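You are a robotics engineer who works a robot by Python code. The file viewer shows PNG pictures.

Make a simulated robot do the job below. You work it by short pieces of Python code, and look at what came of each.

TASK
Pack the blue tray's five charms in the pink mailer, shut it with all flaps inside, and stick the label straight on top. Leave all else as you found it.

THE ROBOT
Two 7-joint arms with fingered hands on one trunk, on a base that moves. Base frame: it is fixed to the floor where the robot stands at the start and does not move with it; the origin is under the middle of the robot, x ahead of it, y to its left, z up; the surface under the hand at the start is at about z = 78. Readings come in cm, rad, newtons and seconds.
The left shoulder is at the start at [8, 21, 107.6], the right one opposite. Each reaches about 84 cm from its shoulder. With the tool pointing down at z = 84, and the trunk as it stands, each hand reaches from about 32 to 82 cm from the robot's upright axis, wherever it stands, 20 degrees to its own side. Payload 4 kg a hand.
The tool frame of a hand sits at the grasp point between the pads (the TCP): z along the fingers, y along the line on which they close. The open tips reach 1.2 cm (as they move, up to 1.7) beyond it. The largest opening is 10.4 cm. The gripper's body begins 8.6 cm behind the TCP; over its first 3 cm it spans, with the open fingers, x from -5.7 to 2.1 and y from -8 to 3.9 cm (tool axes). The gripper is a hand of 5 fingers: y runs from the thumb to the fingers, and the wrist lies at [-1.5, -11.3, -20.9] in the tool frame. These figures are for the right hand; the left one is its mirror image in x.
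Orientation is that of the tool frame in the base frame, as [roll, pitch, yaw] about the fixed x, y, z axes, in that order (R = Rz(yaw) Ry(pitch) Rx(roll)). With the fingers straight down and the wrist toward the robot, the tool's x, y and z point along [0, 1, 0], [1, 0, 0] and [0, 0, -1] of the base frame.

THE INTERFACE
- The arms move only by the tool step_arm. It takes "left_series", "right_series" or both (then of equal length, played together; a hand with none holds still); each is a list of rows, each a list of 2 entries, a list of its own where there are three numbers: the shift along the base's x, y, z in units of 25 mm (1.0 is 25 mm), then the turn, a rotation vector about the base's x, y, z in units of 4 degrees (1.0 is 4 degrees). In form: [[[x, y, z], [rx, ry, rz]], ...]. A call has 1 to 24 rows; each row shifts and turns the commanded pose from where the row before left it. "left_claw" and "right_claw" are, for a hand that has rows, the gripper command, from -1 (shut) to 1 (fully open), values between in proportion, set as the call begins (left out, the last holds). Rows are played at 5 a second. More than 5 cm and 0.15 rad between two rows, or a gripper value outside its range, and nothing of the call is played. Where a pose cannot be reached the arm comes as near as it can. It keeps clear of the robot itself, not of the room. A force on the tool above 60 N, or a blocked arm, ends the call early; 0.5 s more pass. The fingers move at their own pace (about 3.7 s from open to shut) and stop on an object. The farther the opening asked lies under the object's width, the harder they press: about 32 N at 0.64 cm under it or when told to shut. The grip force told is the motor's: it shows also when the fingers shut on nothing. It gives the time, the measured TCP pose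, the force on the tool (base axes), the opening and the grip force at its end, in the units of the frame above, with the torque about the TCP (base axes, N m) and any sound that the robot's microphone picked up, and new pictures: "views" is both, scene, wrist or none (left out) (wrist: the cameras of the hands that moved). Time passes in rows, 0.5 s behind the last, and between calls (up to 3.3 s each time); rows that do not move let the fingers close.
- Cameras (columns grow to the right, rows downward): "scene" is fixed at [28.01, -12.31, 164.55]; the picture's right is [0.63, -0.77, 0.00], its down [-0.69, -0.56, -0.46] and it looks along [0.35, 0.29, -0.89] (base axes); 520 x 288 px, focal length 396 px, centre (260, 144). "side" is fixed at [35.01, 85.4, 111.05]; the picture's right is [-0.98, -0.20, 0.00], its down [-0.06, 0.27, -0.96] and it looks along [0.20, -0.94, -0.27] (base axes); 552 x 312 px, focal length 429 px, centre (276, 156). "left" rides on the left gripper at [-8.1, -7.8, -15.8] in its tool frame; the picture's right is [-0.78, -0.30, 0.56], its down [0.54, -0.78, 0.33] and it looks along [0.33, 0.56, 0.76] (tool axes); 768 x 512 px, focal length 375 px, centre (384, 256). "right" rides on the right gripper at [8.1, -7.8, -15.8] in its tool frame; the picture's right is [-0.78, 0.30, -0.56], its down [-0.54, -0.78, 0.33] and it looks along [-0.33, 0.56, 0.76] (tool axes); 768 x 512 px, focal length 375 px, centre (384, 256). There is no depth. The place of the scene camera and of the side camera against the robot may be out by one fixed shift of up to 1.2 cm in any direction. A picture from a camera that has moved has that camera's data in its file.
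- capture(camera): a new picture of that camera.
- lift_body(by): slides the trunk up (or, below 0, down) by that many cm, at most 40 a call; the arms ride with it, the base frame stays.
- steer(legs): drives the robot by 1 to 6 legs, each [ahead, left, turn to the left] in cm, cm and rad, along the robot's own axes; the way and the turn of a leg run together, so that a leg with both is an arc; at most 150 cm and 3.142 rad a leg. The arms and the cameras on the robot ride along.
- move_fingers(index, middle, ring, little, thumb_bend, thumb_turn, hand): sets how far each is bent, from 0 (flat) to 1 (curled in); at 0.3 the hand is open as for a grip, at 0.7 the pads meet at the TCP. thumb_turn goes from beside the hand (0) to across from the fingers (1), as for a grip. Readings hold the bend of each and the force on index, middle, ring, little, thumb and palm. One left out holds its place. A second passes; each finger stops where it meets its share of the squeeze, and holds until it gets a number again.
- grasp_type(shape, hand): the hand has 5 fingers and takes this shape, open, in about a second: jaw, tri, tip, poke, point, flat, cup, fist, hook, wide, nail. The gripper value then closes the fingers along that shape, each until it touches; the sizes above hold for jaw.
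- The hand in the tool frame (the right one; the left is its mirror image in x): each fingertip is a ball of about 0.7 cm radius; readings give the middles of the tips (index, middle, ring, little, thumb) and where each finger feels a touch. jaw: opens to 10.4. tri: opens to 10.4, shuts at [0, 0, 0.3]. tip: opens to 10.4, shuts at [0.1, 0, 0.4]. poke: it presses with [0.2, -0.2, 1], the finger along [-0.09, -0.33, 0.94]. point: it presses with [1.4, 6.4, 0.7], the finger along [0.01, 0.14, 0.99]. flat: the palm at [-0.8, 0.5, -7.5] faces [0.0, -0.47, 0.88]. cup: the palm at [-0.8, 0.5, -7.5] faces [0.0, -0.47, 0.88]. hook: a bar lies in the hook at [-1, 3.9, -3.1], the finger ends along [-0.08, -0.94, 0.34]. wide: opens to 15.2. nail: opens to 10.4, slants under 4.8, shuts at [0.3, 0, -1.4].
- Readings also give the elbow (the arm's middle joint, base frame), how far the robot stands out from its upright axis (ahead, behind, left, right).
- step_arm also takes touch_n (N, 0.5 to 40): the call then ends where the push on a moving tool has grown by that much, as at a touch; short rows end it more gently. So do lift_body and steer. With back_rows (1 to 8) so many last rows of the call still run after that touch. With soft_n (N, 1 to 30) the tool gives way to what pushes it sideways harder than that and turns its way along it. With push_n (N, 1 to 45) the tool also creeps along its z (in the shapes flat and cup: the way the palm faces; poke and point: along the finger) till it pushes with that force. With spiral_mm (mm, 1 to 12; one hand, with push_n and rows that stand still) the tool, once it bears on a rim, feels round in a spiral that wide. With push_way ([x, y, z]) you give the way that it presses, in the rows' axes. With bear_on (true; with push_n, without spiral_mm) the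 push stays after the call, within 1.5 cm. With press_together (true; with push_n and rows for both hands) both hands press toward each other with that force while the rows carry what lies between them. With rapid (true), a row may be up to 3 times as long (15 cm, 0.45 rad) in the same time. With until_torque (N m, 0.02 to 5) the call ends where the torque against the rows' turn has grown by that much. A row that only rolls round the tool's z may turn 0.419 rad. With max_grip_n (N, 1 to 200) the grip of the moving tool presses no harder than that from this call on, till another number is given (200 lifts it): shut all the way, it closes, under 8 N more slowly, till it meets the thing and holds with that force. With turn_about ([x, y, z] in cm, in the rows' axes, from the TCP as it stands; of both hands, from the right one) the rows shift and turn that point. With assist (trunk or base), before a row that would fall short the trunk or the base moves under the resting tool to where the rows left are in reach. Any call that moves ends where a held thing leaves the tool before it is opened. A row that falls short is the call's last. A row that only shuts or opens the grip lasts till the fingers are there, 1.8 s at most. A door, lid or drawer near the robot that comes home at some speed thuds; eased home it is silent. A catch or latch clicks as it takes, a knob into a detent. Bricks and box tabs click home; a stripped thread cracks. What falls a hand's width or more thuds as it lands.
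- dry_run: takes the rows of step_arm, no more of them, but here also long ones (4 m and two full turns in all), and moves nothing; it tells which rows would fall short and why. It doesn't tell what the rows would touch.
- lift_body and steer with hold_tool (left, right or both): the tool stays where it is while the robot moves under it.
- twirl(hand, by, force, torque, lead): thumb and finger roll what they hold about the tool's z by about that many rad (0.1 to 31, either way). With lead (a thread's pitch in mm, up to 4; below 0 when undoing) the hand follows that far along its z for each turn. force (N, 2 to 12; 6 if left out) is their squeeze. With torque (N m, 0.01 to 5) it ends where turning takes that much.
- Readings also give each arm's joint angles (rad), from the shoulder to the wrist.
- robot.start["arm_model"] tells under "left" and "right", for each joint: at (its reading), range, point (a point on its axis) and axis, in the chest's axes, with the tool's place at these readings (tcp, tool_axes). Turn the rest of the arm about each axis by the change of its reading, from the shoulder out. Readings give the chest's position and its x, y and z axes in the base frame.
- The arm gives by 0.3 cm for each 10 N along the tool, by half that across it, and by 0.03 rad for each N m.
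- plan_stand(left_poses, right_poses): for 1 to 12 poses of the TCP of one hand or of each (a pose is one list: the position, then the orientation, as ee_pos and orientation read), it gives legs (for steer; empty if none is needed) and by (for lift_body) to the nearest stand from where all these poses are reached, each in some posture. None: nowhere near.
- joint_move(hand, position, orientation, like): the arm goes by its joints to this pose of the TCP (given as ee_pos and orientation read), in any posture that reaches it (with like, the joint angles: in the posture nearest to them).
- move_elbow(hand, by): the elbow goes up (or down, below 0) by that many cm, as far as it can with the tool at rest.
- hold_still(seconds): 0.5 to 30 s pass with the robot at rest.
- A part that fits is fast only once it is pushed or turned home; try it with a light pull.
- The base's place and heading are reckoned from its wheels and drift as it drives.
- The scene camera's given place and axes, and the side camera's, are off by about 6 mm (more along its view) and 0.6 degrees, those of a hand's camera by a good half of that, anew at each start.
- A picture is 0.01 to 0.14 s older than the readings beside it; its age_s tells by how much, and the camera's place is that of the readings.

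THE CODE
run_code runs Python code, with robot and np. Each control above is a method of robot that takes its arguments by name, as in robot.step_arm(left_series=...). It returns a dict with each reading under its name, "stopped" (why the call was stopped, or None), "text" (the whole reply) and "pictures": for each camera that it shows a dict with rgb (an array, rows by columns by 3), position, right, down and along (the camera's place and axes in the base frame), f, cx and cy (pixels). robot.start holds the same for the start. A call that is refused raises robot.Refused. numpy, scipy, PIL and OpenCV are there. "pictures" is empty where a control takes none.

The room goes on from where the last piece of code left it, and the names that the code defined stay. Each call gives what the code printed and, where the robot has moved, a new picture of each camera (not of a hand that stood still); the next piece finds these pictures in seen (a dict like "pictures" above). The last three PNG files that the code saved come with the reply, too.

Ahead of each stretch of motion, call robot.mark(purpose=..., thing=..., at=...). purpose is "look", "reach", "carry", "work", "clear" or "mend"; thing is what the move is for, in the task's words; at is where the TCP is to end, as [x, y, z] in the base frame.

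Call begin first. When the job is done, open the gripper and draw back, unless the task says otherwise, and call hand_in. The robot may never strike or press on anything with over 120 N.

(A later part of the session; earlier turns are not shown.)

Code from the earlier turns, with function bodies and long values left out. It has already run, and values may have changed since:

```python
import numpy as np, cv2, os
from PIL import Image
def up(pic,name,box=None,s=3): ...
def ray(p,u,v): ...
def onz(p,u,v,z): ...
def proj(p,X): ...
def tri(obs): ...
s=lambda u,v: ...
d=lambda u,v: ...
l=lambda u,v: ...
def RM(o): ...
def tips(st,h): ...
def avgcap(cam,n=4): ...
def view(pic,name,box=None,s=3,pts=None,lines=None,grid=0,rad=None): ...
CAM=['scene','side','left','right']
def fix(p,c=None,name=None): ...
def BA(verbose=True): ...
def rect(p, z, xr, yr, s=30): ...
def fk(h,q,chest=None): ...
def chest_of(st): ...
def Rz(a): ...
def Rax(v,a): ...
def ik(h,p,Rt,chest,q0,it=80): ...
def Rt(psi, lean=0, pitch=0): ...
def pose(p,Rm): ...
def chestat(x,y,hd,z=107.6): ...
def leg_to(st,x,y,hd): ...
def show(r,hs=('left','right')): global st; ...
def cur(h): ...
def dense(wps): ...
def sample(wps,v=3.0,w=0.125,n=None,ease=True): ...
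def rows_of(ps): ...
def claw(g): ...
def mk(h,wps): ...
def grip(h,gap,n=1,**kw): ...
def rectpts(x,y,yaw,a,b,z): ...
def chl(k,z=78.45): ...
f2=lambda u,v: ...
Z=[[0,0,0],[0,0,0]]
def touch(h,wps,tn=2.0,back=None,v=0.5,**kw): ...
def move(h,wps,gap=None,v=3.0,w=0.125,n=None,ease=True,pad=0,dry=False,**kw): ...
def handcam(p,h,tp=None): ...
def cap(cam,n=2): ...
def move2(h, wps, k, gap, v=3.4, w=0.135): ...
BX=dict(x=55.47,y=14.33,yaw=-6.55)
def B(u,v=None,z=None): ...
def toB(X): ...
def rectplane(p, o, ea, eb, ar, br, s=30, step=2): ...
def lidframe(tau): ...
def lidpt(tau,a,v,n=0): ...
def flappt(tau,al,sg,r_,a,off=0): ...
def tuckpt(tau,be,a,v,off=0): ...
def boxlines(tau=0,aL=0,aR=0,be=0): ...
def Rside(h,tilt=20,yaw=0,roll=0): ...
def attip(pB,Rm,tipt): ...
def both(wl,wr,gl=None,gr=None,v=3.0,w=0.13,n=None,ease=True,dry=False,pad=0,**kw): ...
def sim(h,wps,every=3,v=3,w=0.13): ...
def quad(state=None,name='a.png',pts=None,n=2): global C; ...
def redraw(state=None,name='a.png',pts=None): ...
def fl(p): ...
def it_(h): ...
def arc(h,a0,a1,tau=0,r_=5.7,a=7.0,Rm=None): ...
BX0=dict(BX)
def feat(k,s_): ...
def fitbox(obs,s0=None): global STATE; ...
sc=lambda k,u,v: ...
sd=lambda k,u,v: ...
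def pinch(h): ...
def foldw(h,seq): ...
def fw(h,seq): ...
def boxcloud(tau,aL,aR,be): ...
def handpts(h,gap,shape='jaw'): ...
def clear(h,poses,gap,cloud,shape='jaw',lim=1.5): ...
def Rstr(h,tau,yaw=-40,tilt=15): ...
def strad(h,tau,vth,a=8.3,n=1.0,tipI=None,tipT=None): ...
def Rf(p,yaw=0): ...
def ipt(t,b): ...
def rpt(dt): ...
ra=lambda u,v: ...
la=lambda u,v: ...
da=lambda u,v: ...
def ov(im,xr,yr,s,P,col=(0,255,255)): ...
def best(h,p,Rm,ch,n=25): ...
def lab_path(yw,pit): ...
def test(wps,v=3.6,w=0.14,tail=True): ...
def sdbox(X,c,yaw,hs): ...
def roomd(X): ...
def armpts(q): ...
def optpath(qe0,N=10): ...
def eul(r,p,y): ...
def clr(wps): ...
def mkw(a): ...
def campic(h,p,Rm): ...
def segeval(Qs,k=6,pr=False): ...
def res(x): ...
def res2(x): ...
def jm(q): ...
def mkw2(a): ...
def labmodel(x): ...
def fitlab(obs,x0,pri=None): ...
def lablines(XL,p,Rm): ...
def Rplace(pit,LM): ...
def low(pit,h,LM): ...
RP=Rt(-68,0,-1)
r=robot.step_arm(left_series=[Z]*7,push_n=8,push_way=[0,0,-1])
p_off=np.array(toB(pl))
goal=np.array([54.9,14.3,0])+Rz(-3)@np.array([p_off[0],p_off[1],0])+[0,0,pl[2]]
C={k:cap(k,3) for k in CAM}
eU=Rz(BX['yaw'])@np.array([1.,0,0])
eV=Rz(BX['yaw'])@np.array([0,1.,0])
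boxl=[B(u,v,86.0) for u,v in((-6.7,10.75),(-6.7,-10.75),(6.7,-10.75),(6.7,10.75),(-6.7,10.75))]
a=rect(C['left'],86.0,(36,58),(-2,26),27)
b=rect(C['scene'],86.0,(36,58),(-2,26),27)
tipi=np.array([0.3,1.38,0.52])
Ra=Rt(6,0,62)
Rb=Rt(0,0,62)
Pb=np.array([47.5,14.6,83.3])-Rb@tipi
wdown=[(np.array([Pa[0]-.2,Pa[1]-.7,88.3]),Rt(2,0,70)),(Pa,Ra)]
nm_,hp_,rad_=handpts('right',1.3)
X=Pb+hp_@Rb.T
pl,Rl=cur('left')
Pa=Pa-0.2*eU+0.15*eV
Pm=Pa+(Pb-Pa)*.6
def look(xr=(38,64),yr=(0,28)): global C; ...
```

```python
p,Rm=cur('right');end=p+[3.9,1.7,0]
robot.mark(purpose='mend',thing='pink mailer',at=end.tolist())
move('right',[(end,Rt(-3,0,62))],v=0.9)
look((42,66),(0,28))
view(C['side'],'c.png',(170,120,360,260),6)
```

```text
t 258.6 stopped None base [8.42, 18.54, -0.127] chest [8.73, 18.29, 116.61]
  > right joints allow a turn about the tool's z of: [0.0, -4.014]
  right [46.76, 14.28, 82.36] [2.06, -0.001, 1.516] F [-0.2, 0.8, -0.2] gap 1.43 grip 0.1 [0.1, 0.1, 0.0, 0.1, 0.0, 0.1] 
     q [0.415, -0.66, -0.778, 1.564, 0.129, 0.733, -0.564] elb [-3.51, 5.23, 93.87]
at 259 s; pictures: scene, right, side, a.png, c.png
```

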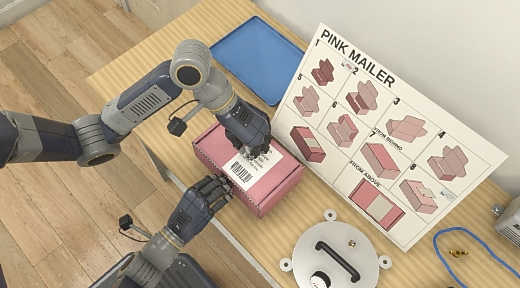

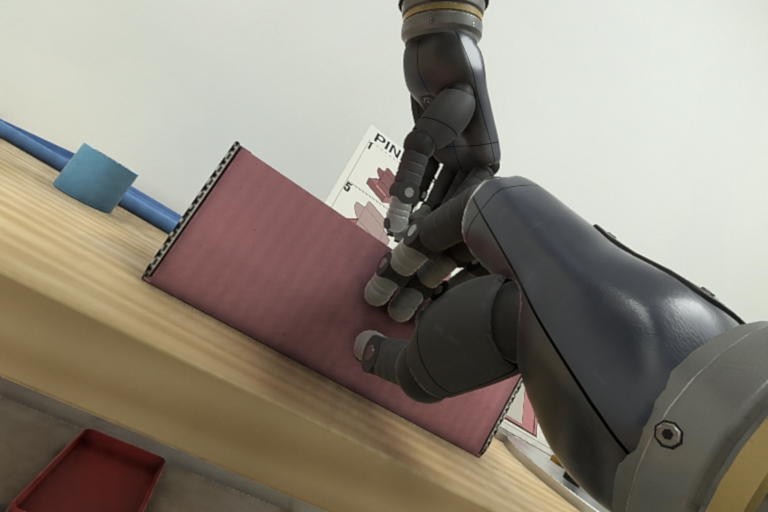

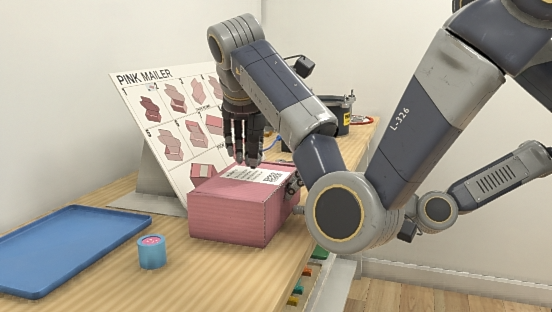

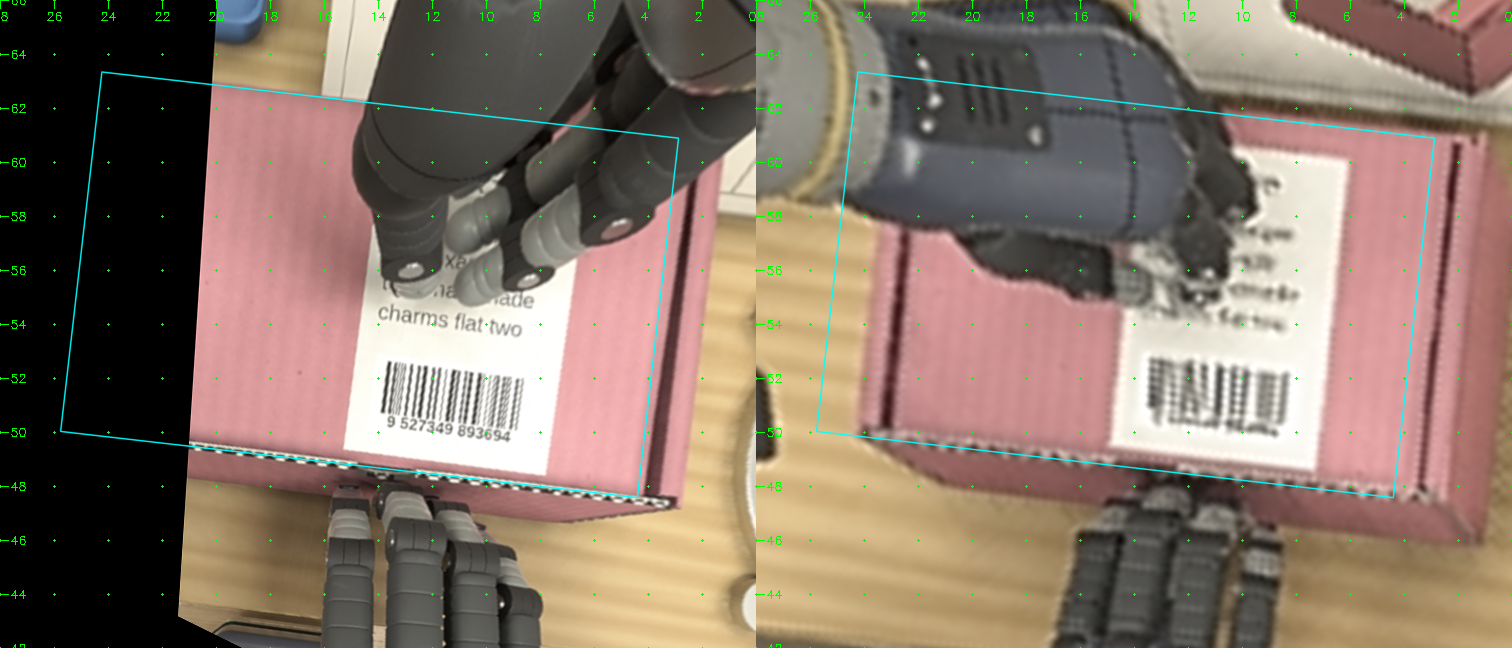

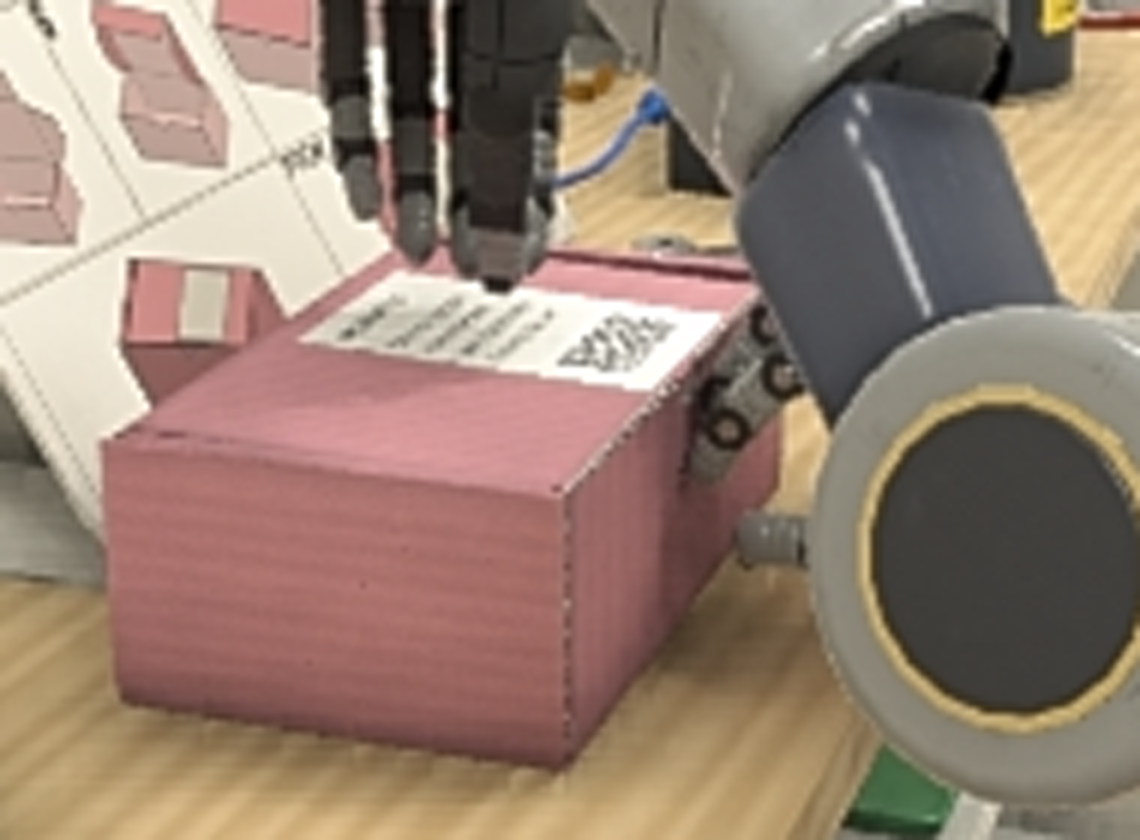

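```python
BX.update(x=55.3,y=12.8,yaw=-6.5)
eU=Rz(BX['yaw'])@np.array([1.,0,0]);eV=Rz(BX['yaw'])@np.array([0,1.,0])
RP=Rt(-80,0,-1)
robot.mark(purpose='work',thing='label',at=B(3.2,-4.2,87.1).tolist())
move('left',[(B(2.4,0.0,88.4),RP),B(3.2,0.2,87.55)],v=1.3)
rows=[Z]*3+rows_of(sample(mk('left',[B(-4.3,0.2,87.3),B(-4.3,-4.2,87.3),B(3.2,-4.2,87.55)]),1.1,.1,21))
tx=robot.dry_run(left_series=rows)['text'];assert 'every row' in tx,tx
print([toB(q[0])[:2].round(1).tolist() for q in sample(mk('left',[B(-4.3,0.2,87.3),B(-4.3,-4.2,87.3),B(3.2,-4.2,87.55)]),1.1,.1,21)])
r=robot.step_arm(left_series=rows,push_n=7,push_way=[0,0,-1]);show(r)
look((42,66),(0,28))
view(C['side'],'c.png',(170,120,360,260),6)
```

```text
t 259.9 stopped None base [8.42, 18.54, -0.127] chest [8.74, 18.3, 116.61]
  > left joints allow a turn about the tool's z of: [2.269, -3.84]
  left [58.43, 12.7, 87.43] [-3.12, 0.001, 0.174] F [0.6, 0.1, -0.3] gap 0.27 grip 0.0 [0.0, 0.0, 0.0, 0.0, 0.0, 0.0] 
     q [0.084, 0.693, -0.466, 1.463, 0.773, -1.613, -0.695] elb [37.35, 38.13, 92.53]
[[3.1, 0.3], [2.8, 0.3], [2.1, 0.3], [1.0, 0.4], [0.0, 0.4], [-1.0, 0.4], [-2.0, 0.4], [-3.0, 0.3], [-4.1, 0.2], [-4.4, -0.6], [-4.4, -1.6], [-4.4, -2.6], [-4.3, -3.6], [-4.0, -4.4], [-2.9, -4.6], [-1.9, -4.6], [-0.9, -4.5], [0.1, -4.5], [1.1, -4.4], [2.2, -4.3], [2.9, -4.2], [3.2, -4.2]]
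t 265.2 stopped None base [8.42, 18.54, -0.127] chest [8.71, 18.27, 116.77]
  > left joints allow a turn about the tool's z of: [1.745, -3.316]
  left [57.98, 8.21, 87.19] [-3.126, -0.002, 0.173] F [-2.0, -0.6, 5.7] gap 0.32 grip 0.1 [1.3, 5.7, 0.0, 0.0, 0.0, 0.0] 
     q [-0.019, 0.73, -0.482, 1.396, 0.749, -1.539, -0.625] elb [38.01, 36.23, 93.0]
  right [46.73, 14.25, 82.38] [2.06, -0.001, 1.519] F [-0.3, 0.2, -0.5] gap 1.56 grip 0.0 [0.0, 0.0, 0.1, 0.0, 0.0, 0.0] 
     q [0.415, -0.658, -0.778, 1.566, 0.129, 0.73, -0.562] elb [-3.46, 5.3, 93.9]
at 265 s; pictures: scene, left, side, a.png, c.png
```

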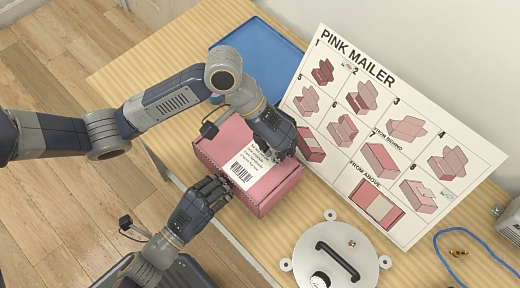

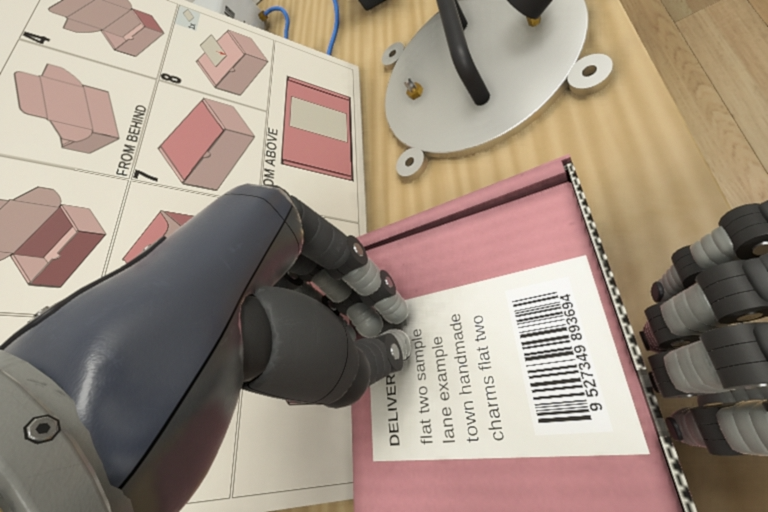

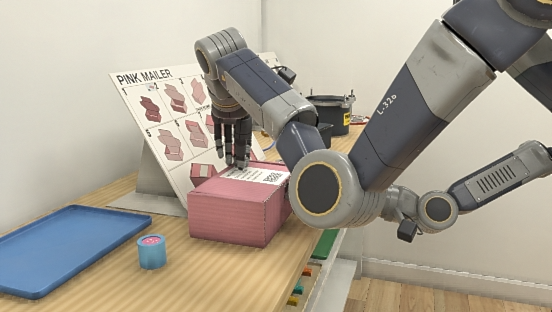

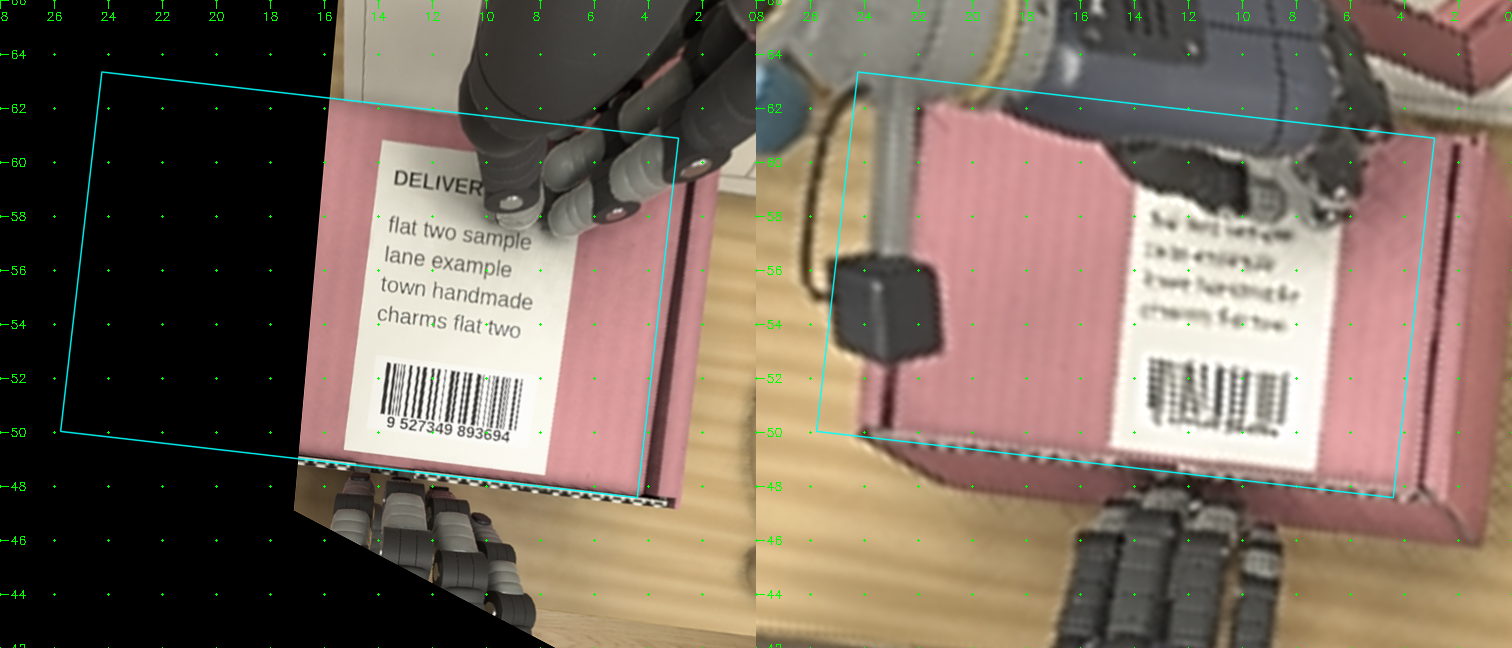

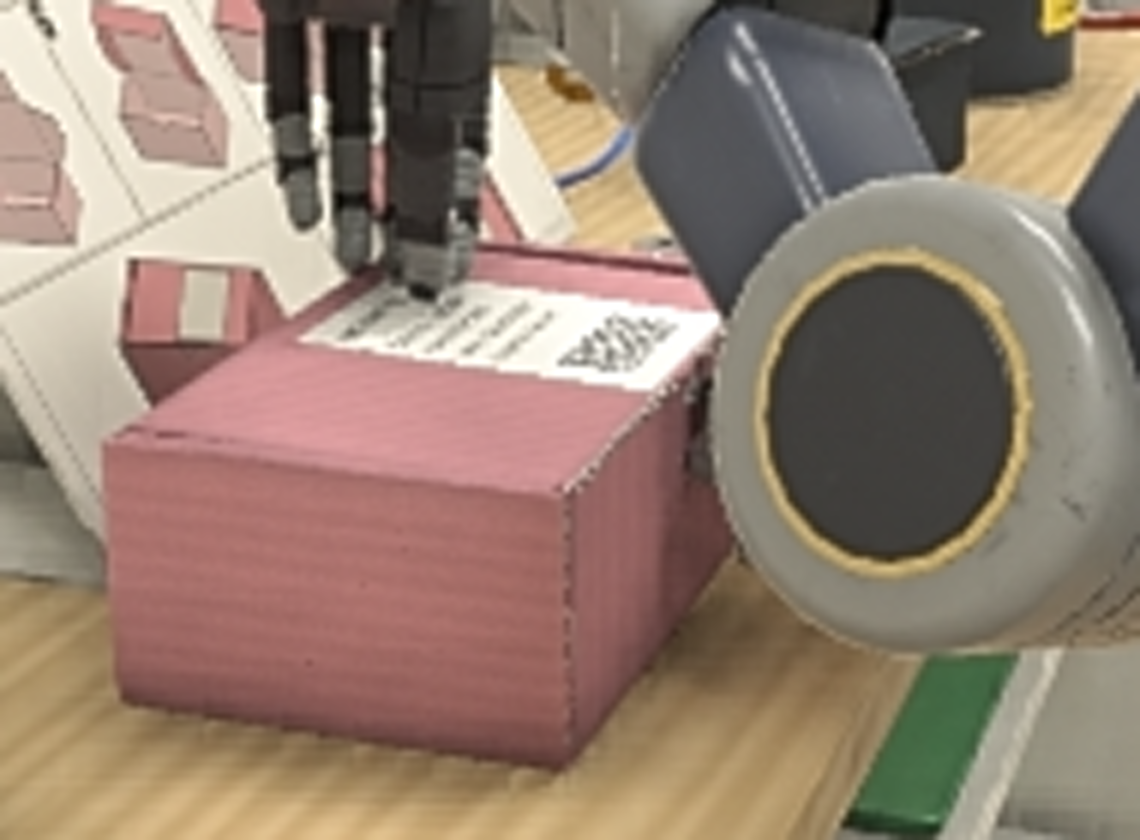

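```python
pl,Rl=cur('left');p,Rm=cur('right')
wl=[pl+[0,0,4],np.array([53.5,22,99.5])]
wr=[p+[-4,0,1.2],(np.array([37.5,5,89]),Rt(0,0,62))]
robot.mark(purpose='clear',thing='pink mailer',at=wl[-1].tolist())
both(wl,wr,gl=8,gr=8,v=2.4)
look((42,66),(0,28))
view(C['scene'],'b.png',None,3);view(C['side'],'c.png',None,3)
```

```text
t 268.1 stopped None base [8.42, 18.54, -0.127] chest [8.77, 18.37, 116.71]
  > left joints allow a turn about the tool's z of: [2.618, -3.142]
  > right joints allow a turn about the tool's z of: [0.698, -1.92]
  left [53.66, 22.24, 99.17] [-3.122, 0.0, 0.174] F [-0.5, 0.8, 0.1] gap 7.94 grip 0.1 [0.1, 0.0, 0.1, 0.0, 0.0, 0.0] 
     q [0.456, 0.897, -0.618, 1.791, 1.161, -1.892, -0.447] elb [40.07, 46.31, 96.57]
  right [37.45, 4.88, 89.01] [2.068, -0.003, 1.565] F [0.2, 0.4, -0.6] gap 7.91 grip 0.1 [0.1, 0.0, 0.1, 0.0, 0.0, 0.0] 
     q [-0.087, -1.012, -0.295, 2.016, 0.126, 0.728, -0.358] elb [-12.52, -2.93, 102.23]
at 268 s; pictures: scene, right, left, side, a.png, b.png, c.png
```

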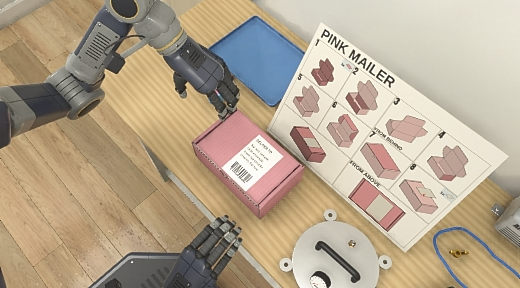

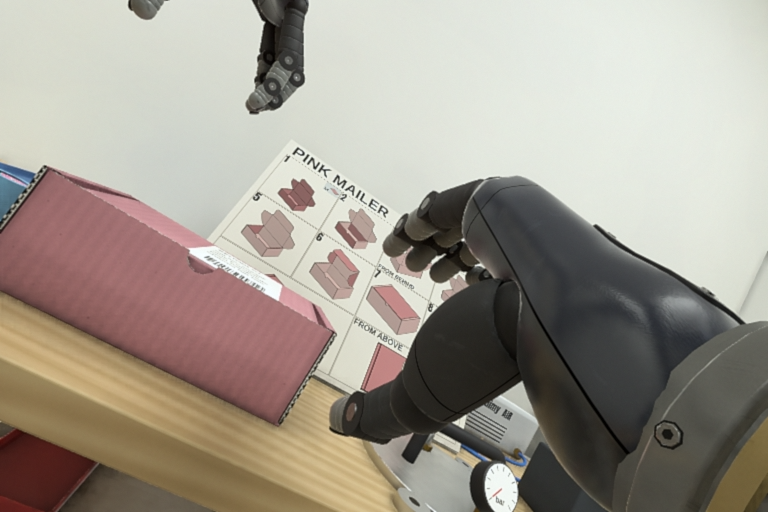

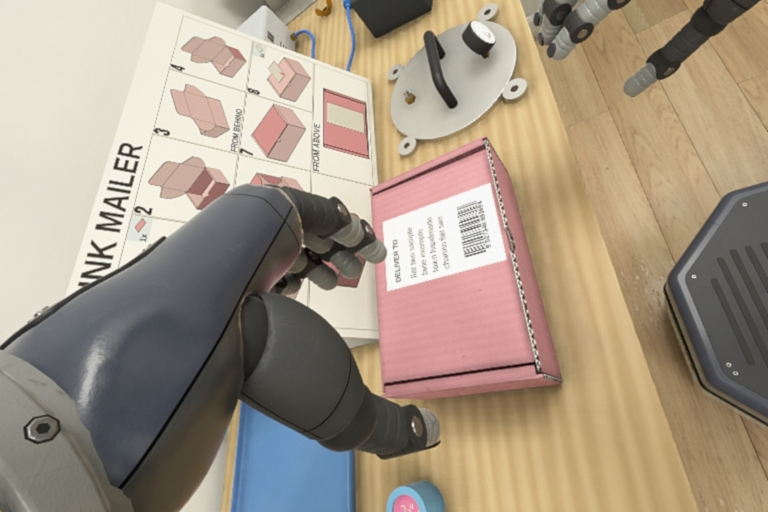

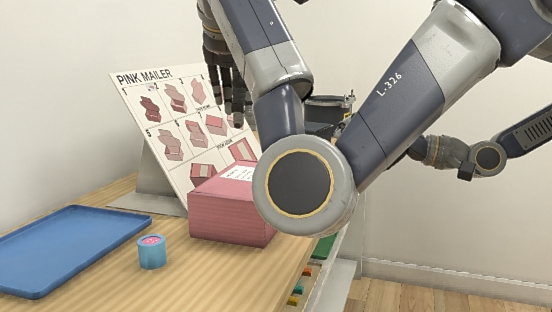

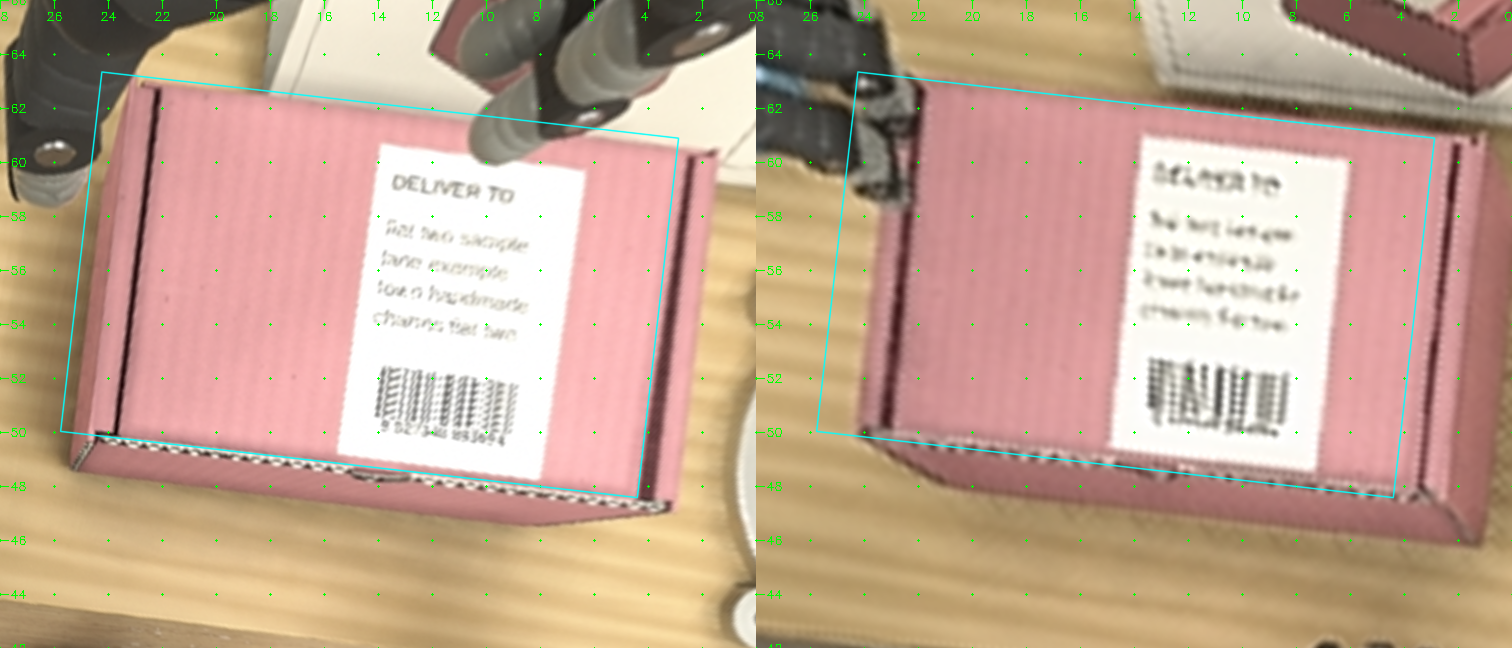

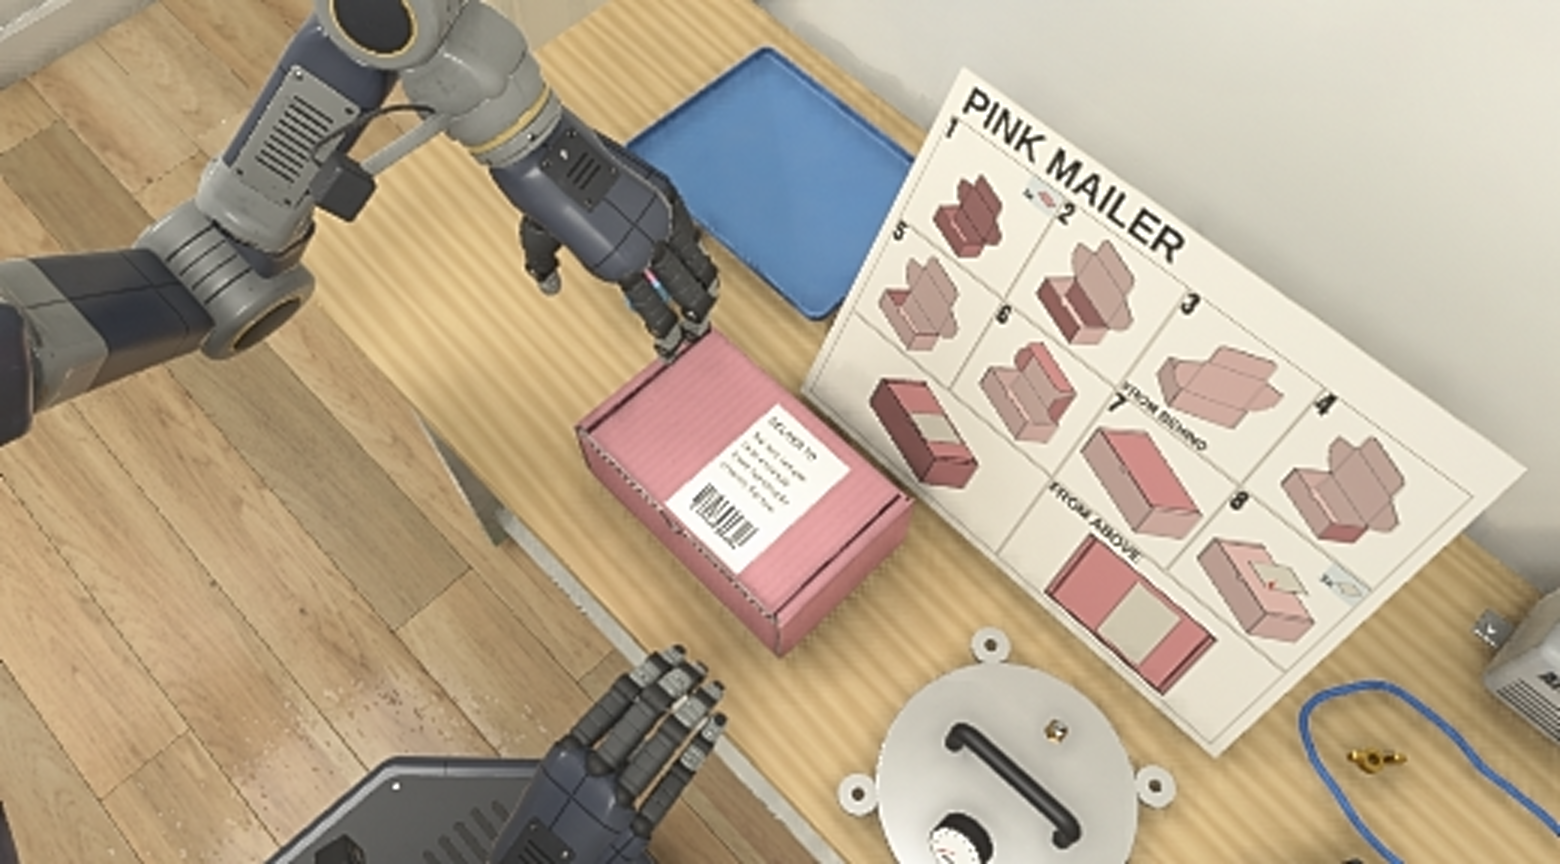

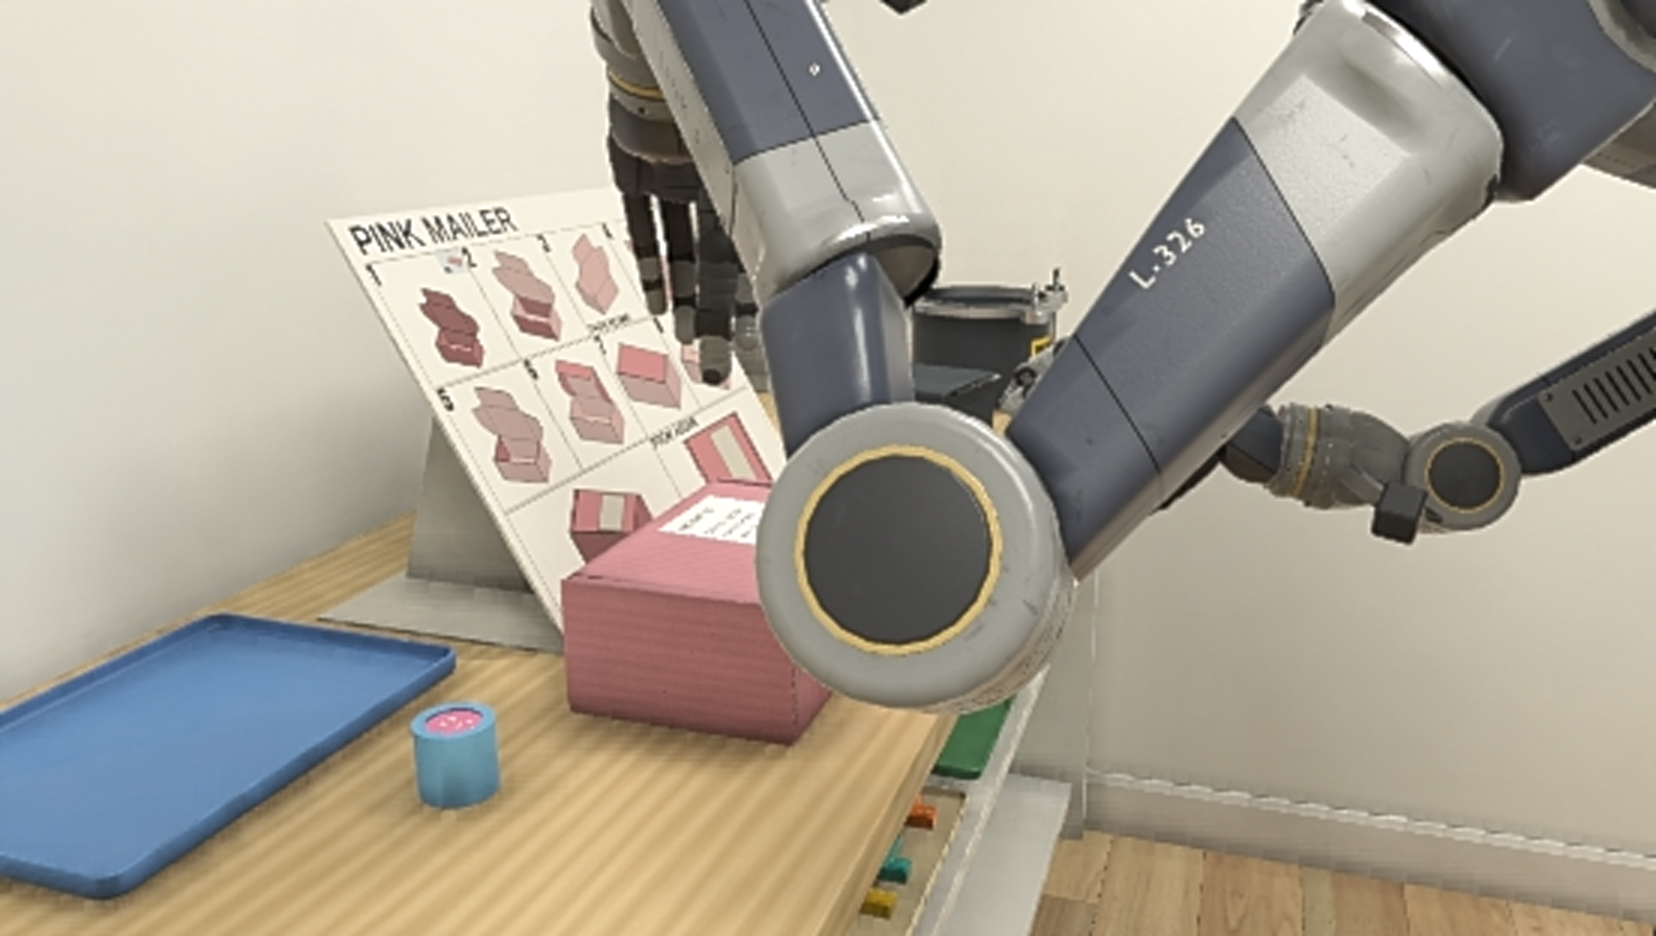

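```python
S0=robot.start['pictures']
top=np.hstack([S0['scene']['rgb'],C['scene']['rgb']]);bot=np.hstack([S0['side']['rgb'][:,:520],C['side']['rgb'][:,:520]])
Image.fromarray(cv2.resize(np.vstack([top,bot]).astype(np.uint8),None,fx=1.6,fy=1.6,interpolation=cv2.INTER_CUBIC)).save('a.png')
view(C['right'],'b.png',(20,140,360,360),4);view(C['left'],'c.png',(350,120,590,410),4)
```

```text
at 268 s; pictures: a.png, b.png, c.png
```

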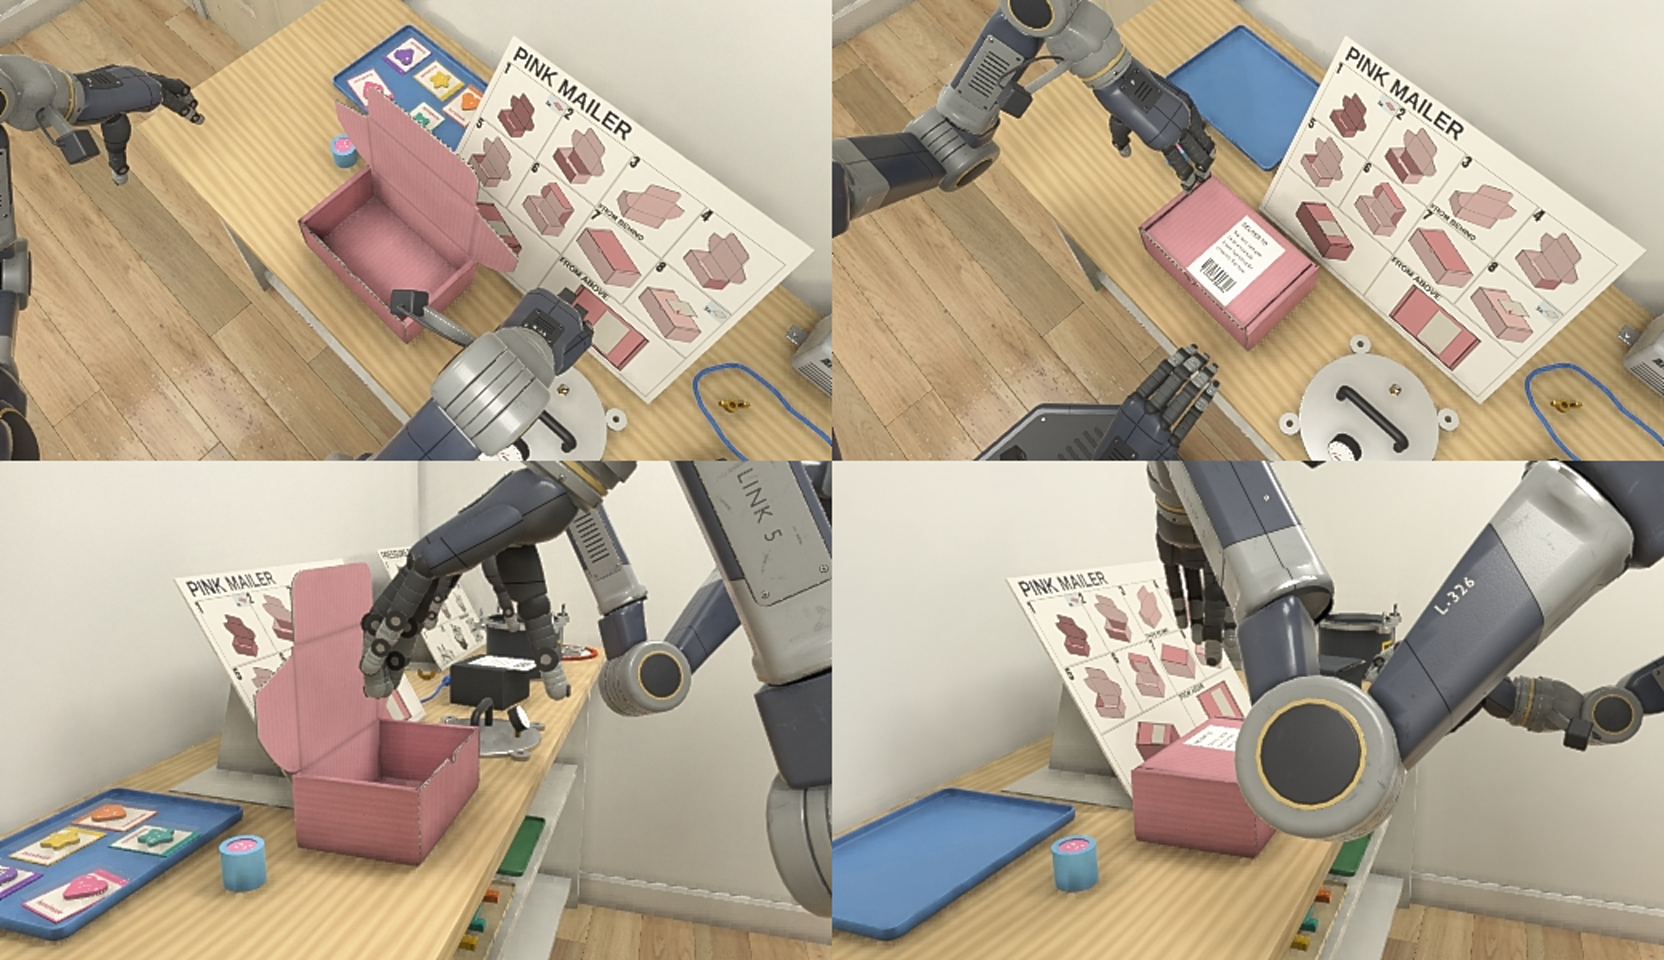

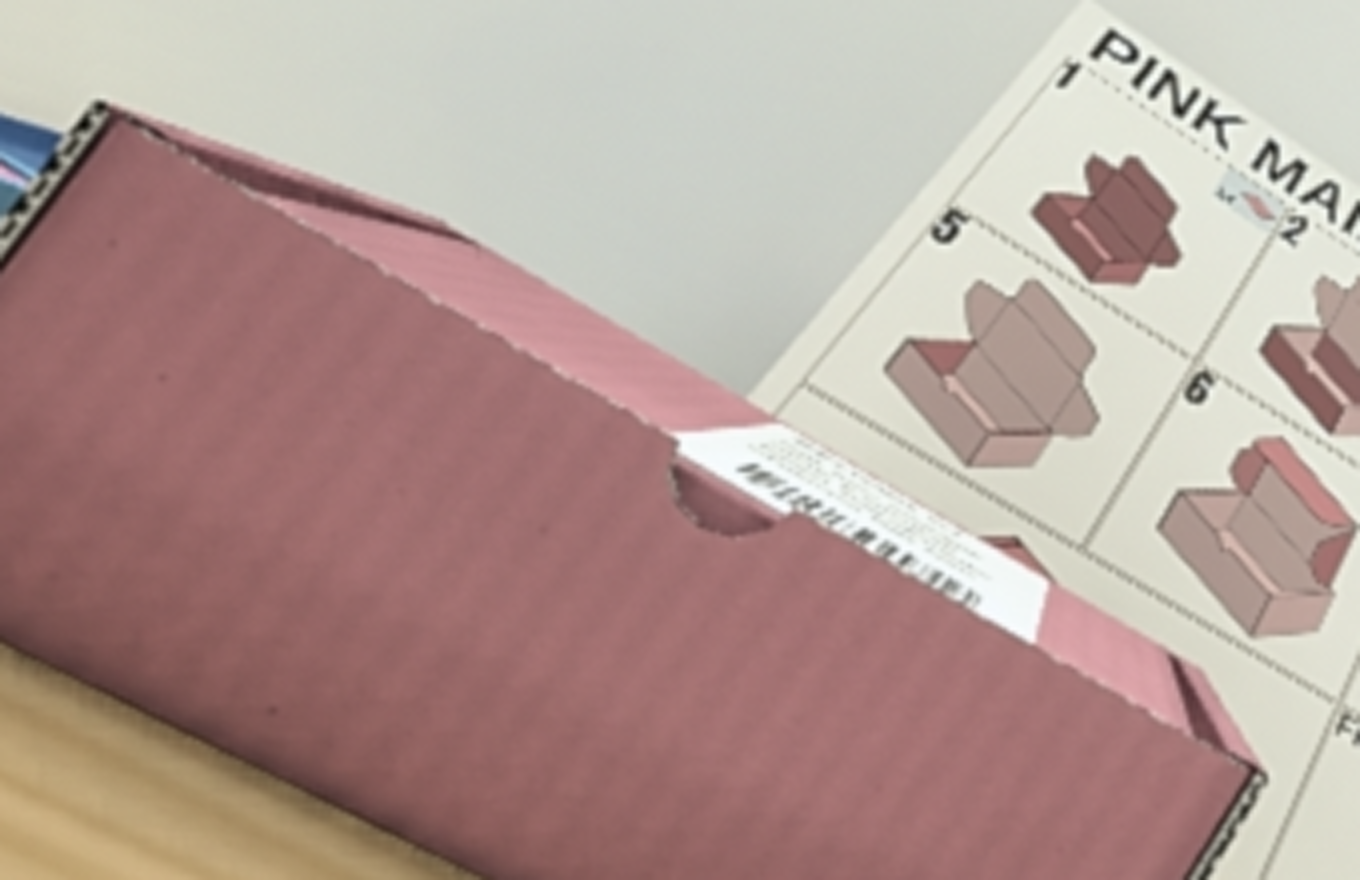

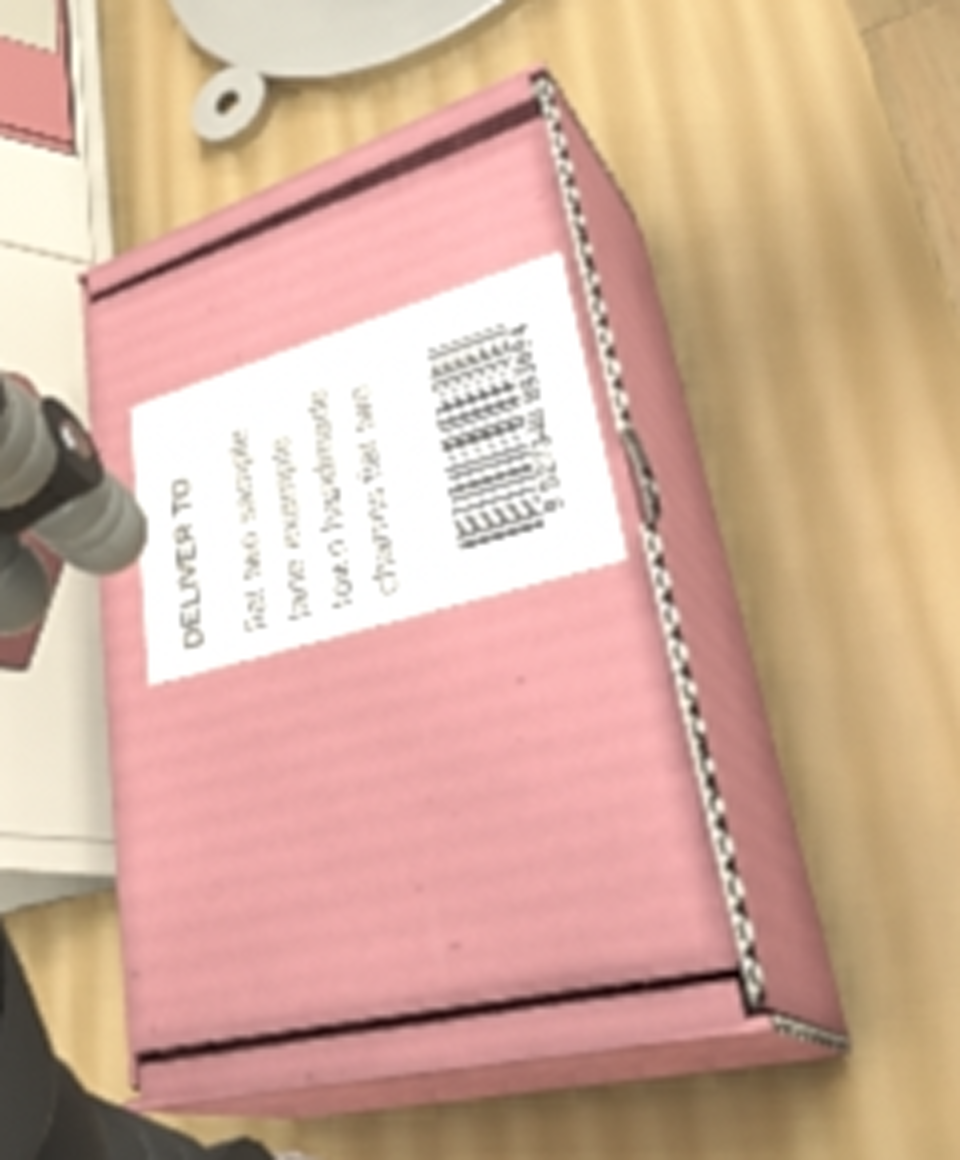

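Request:
hand_in()

```text
Handed in.
```

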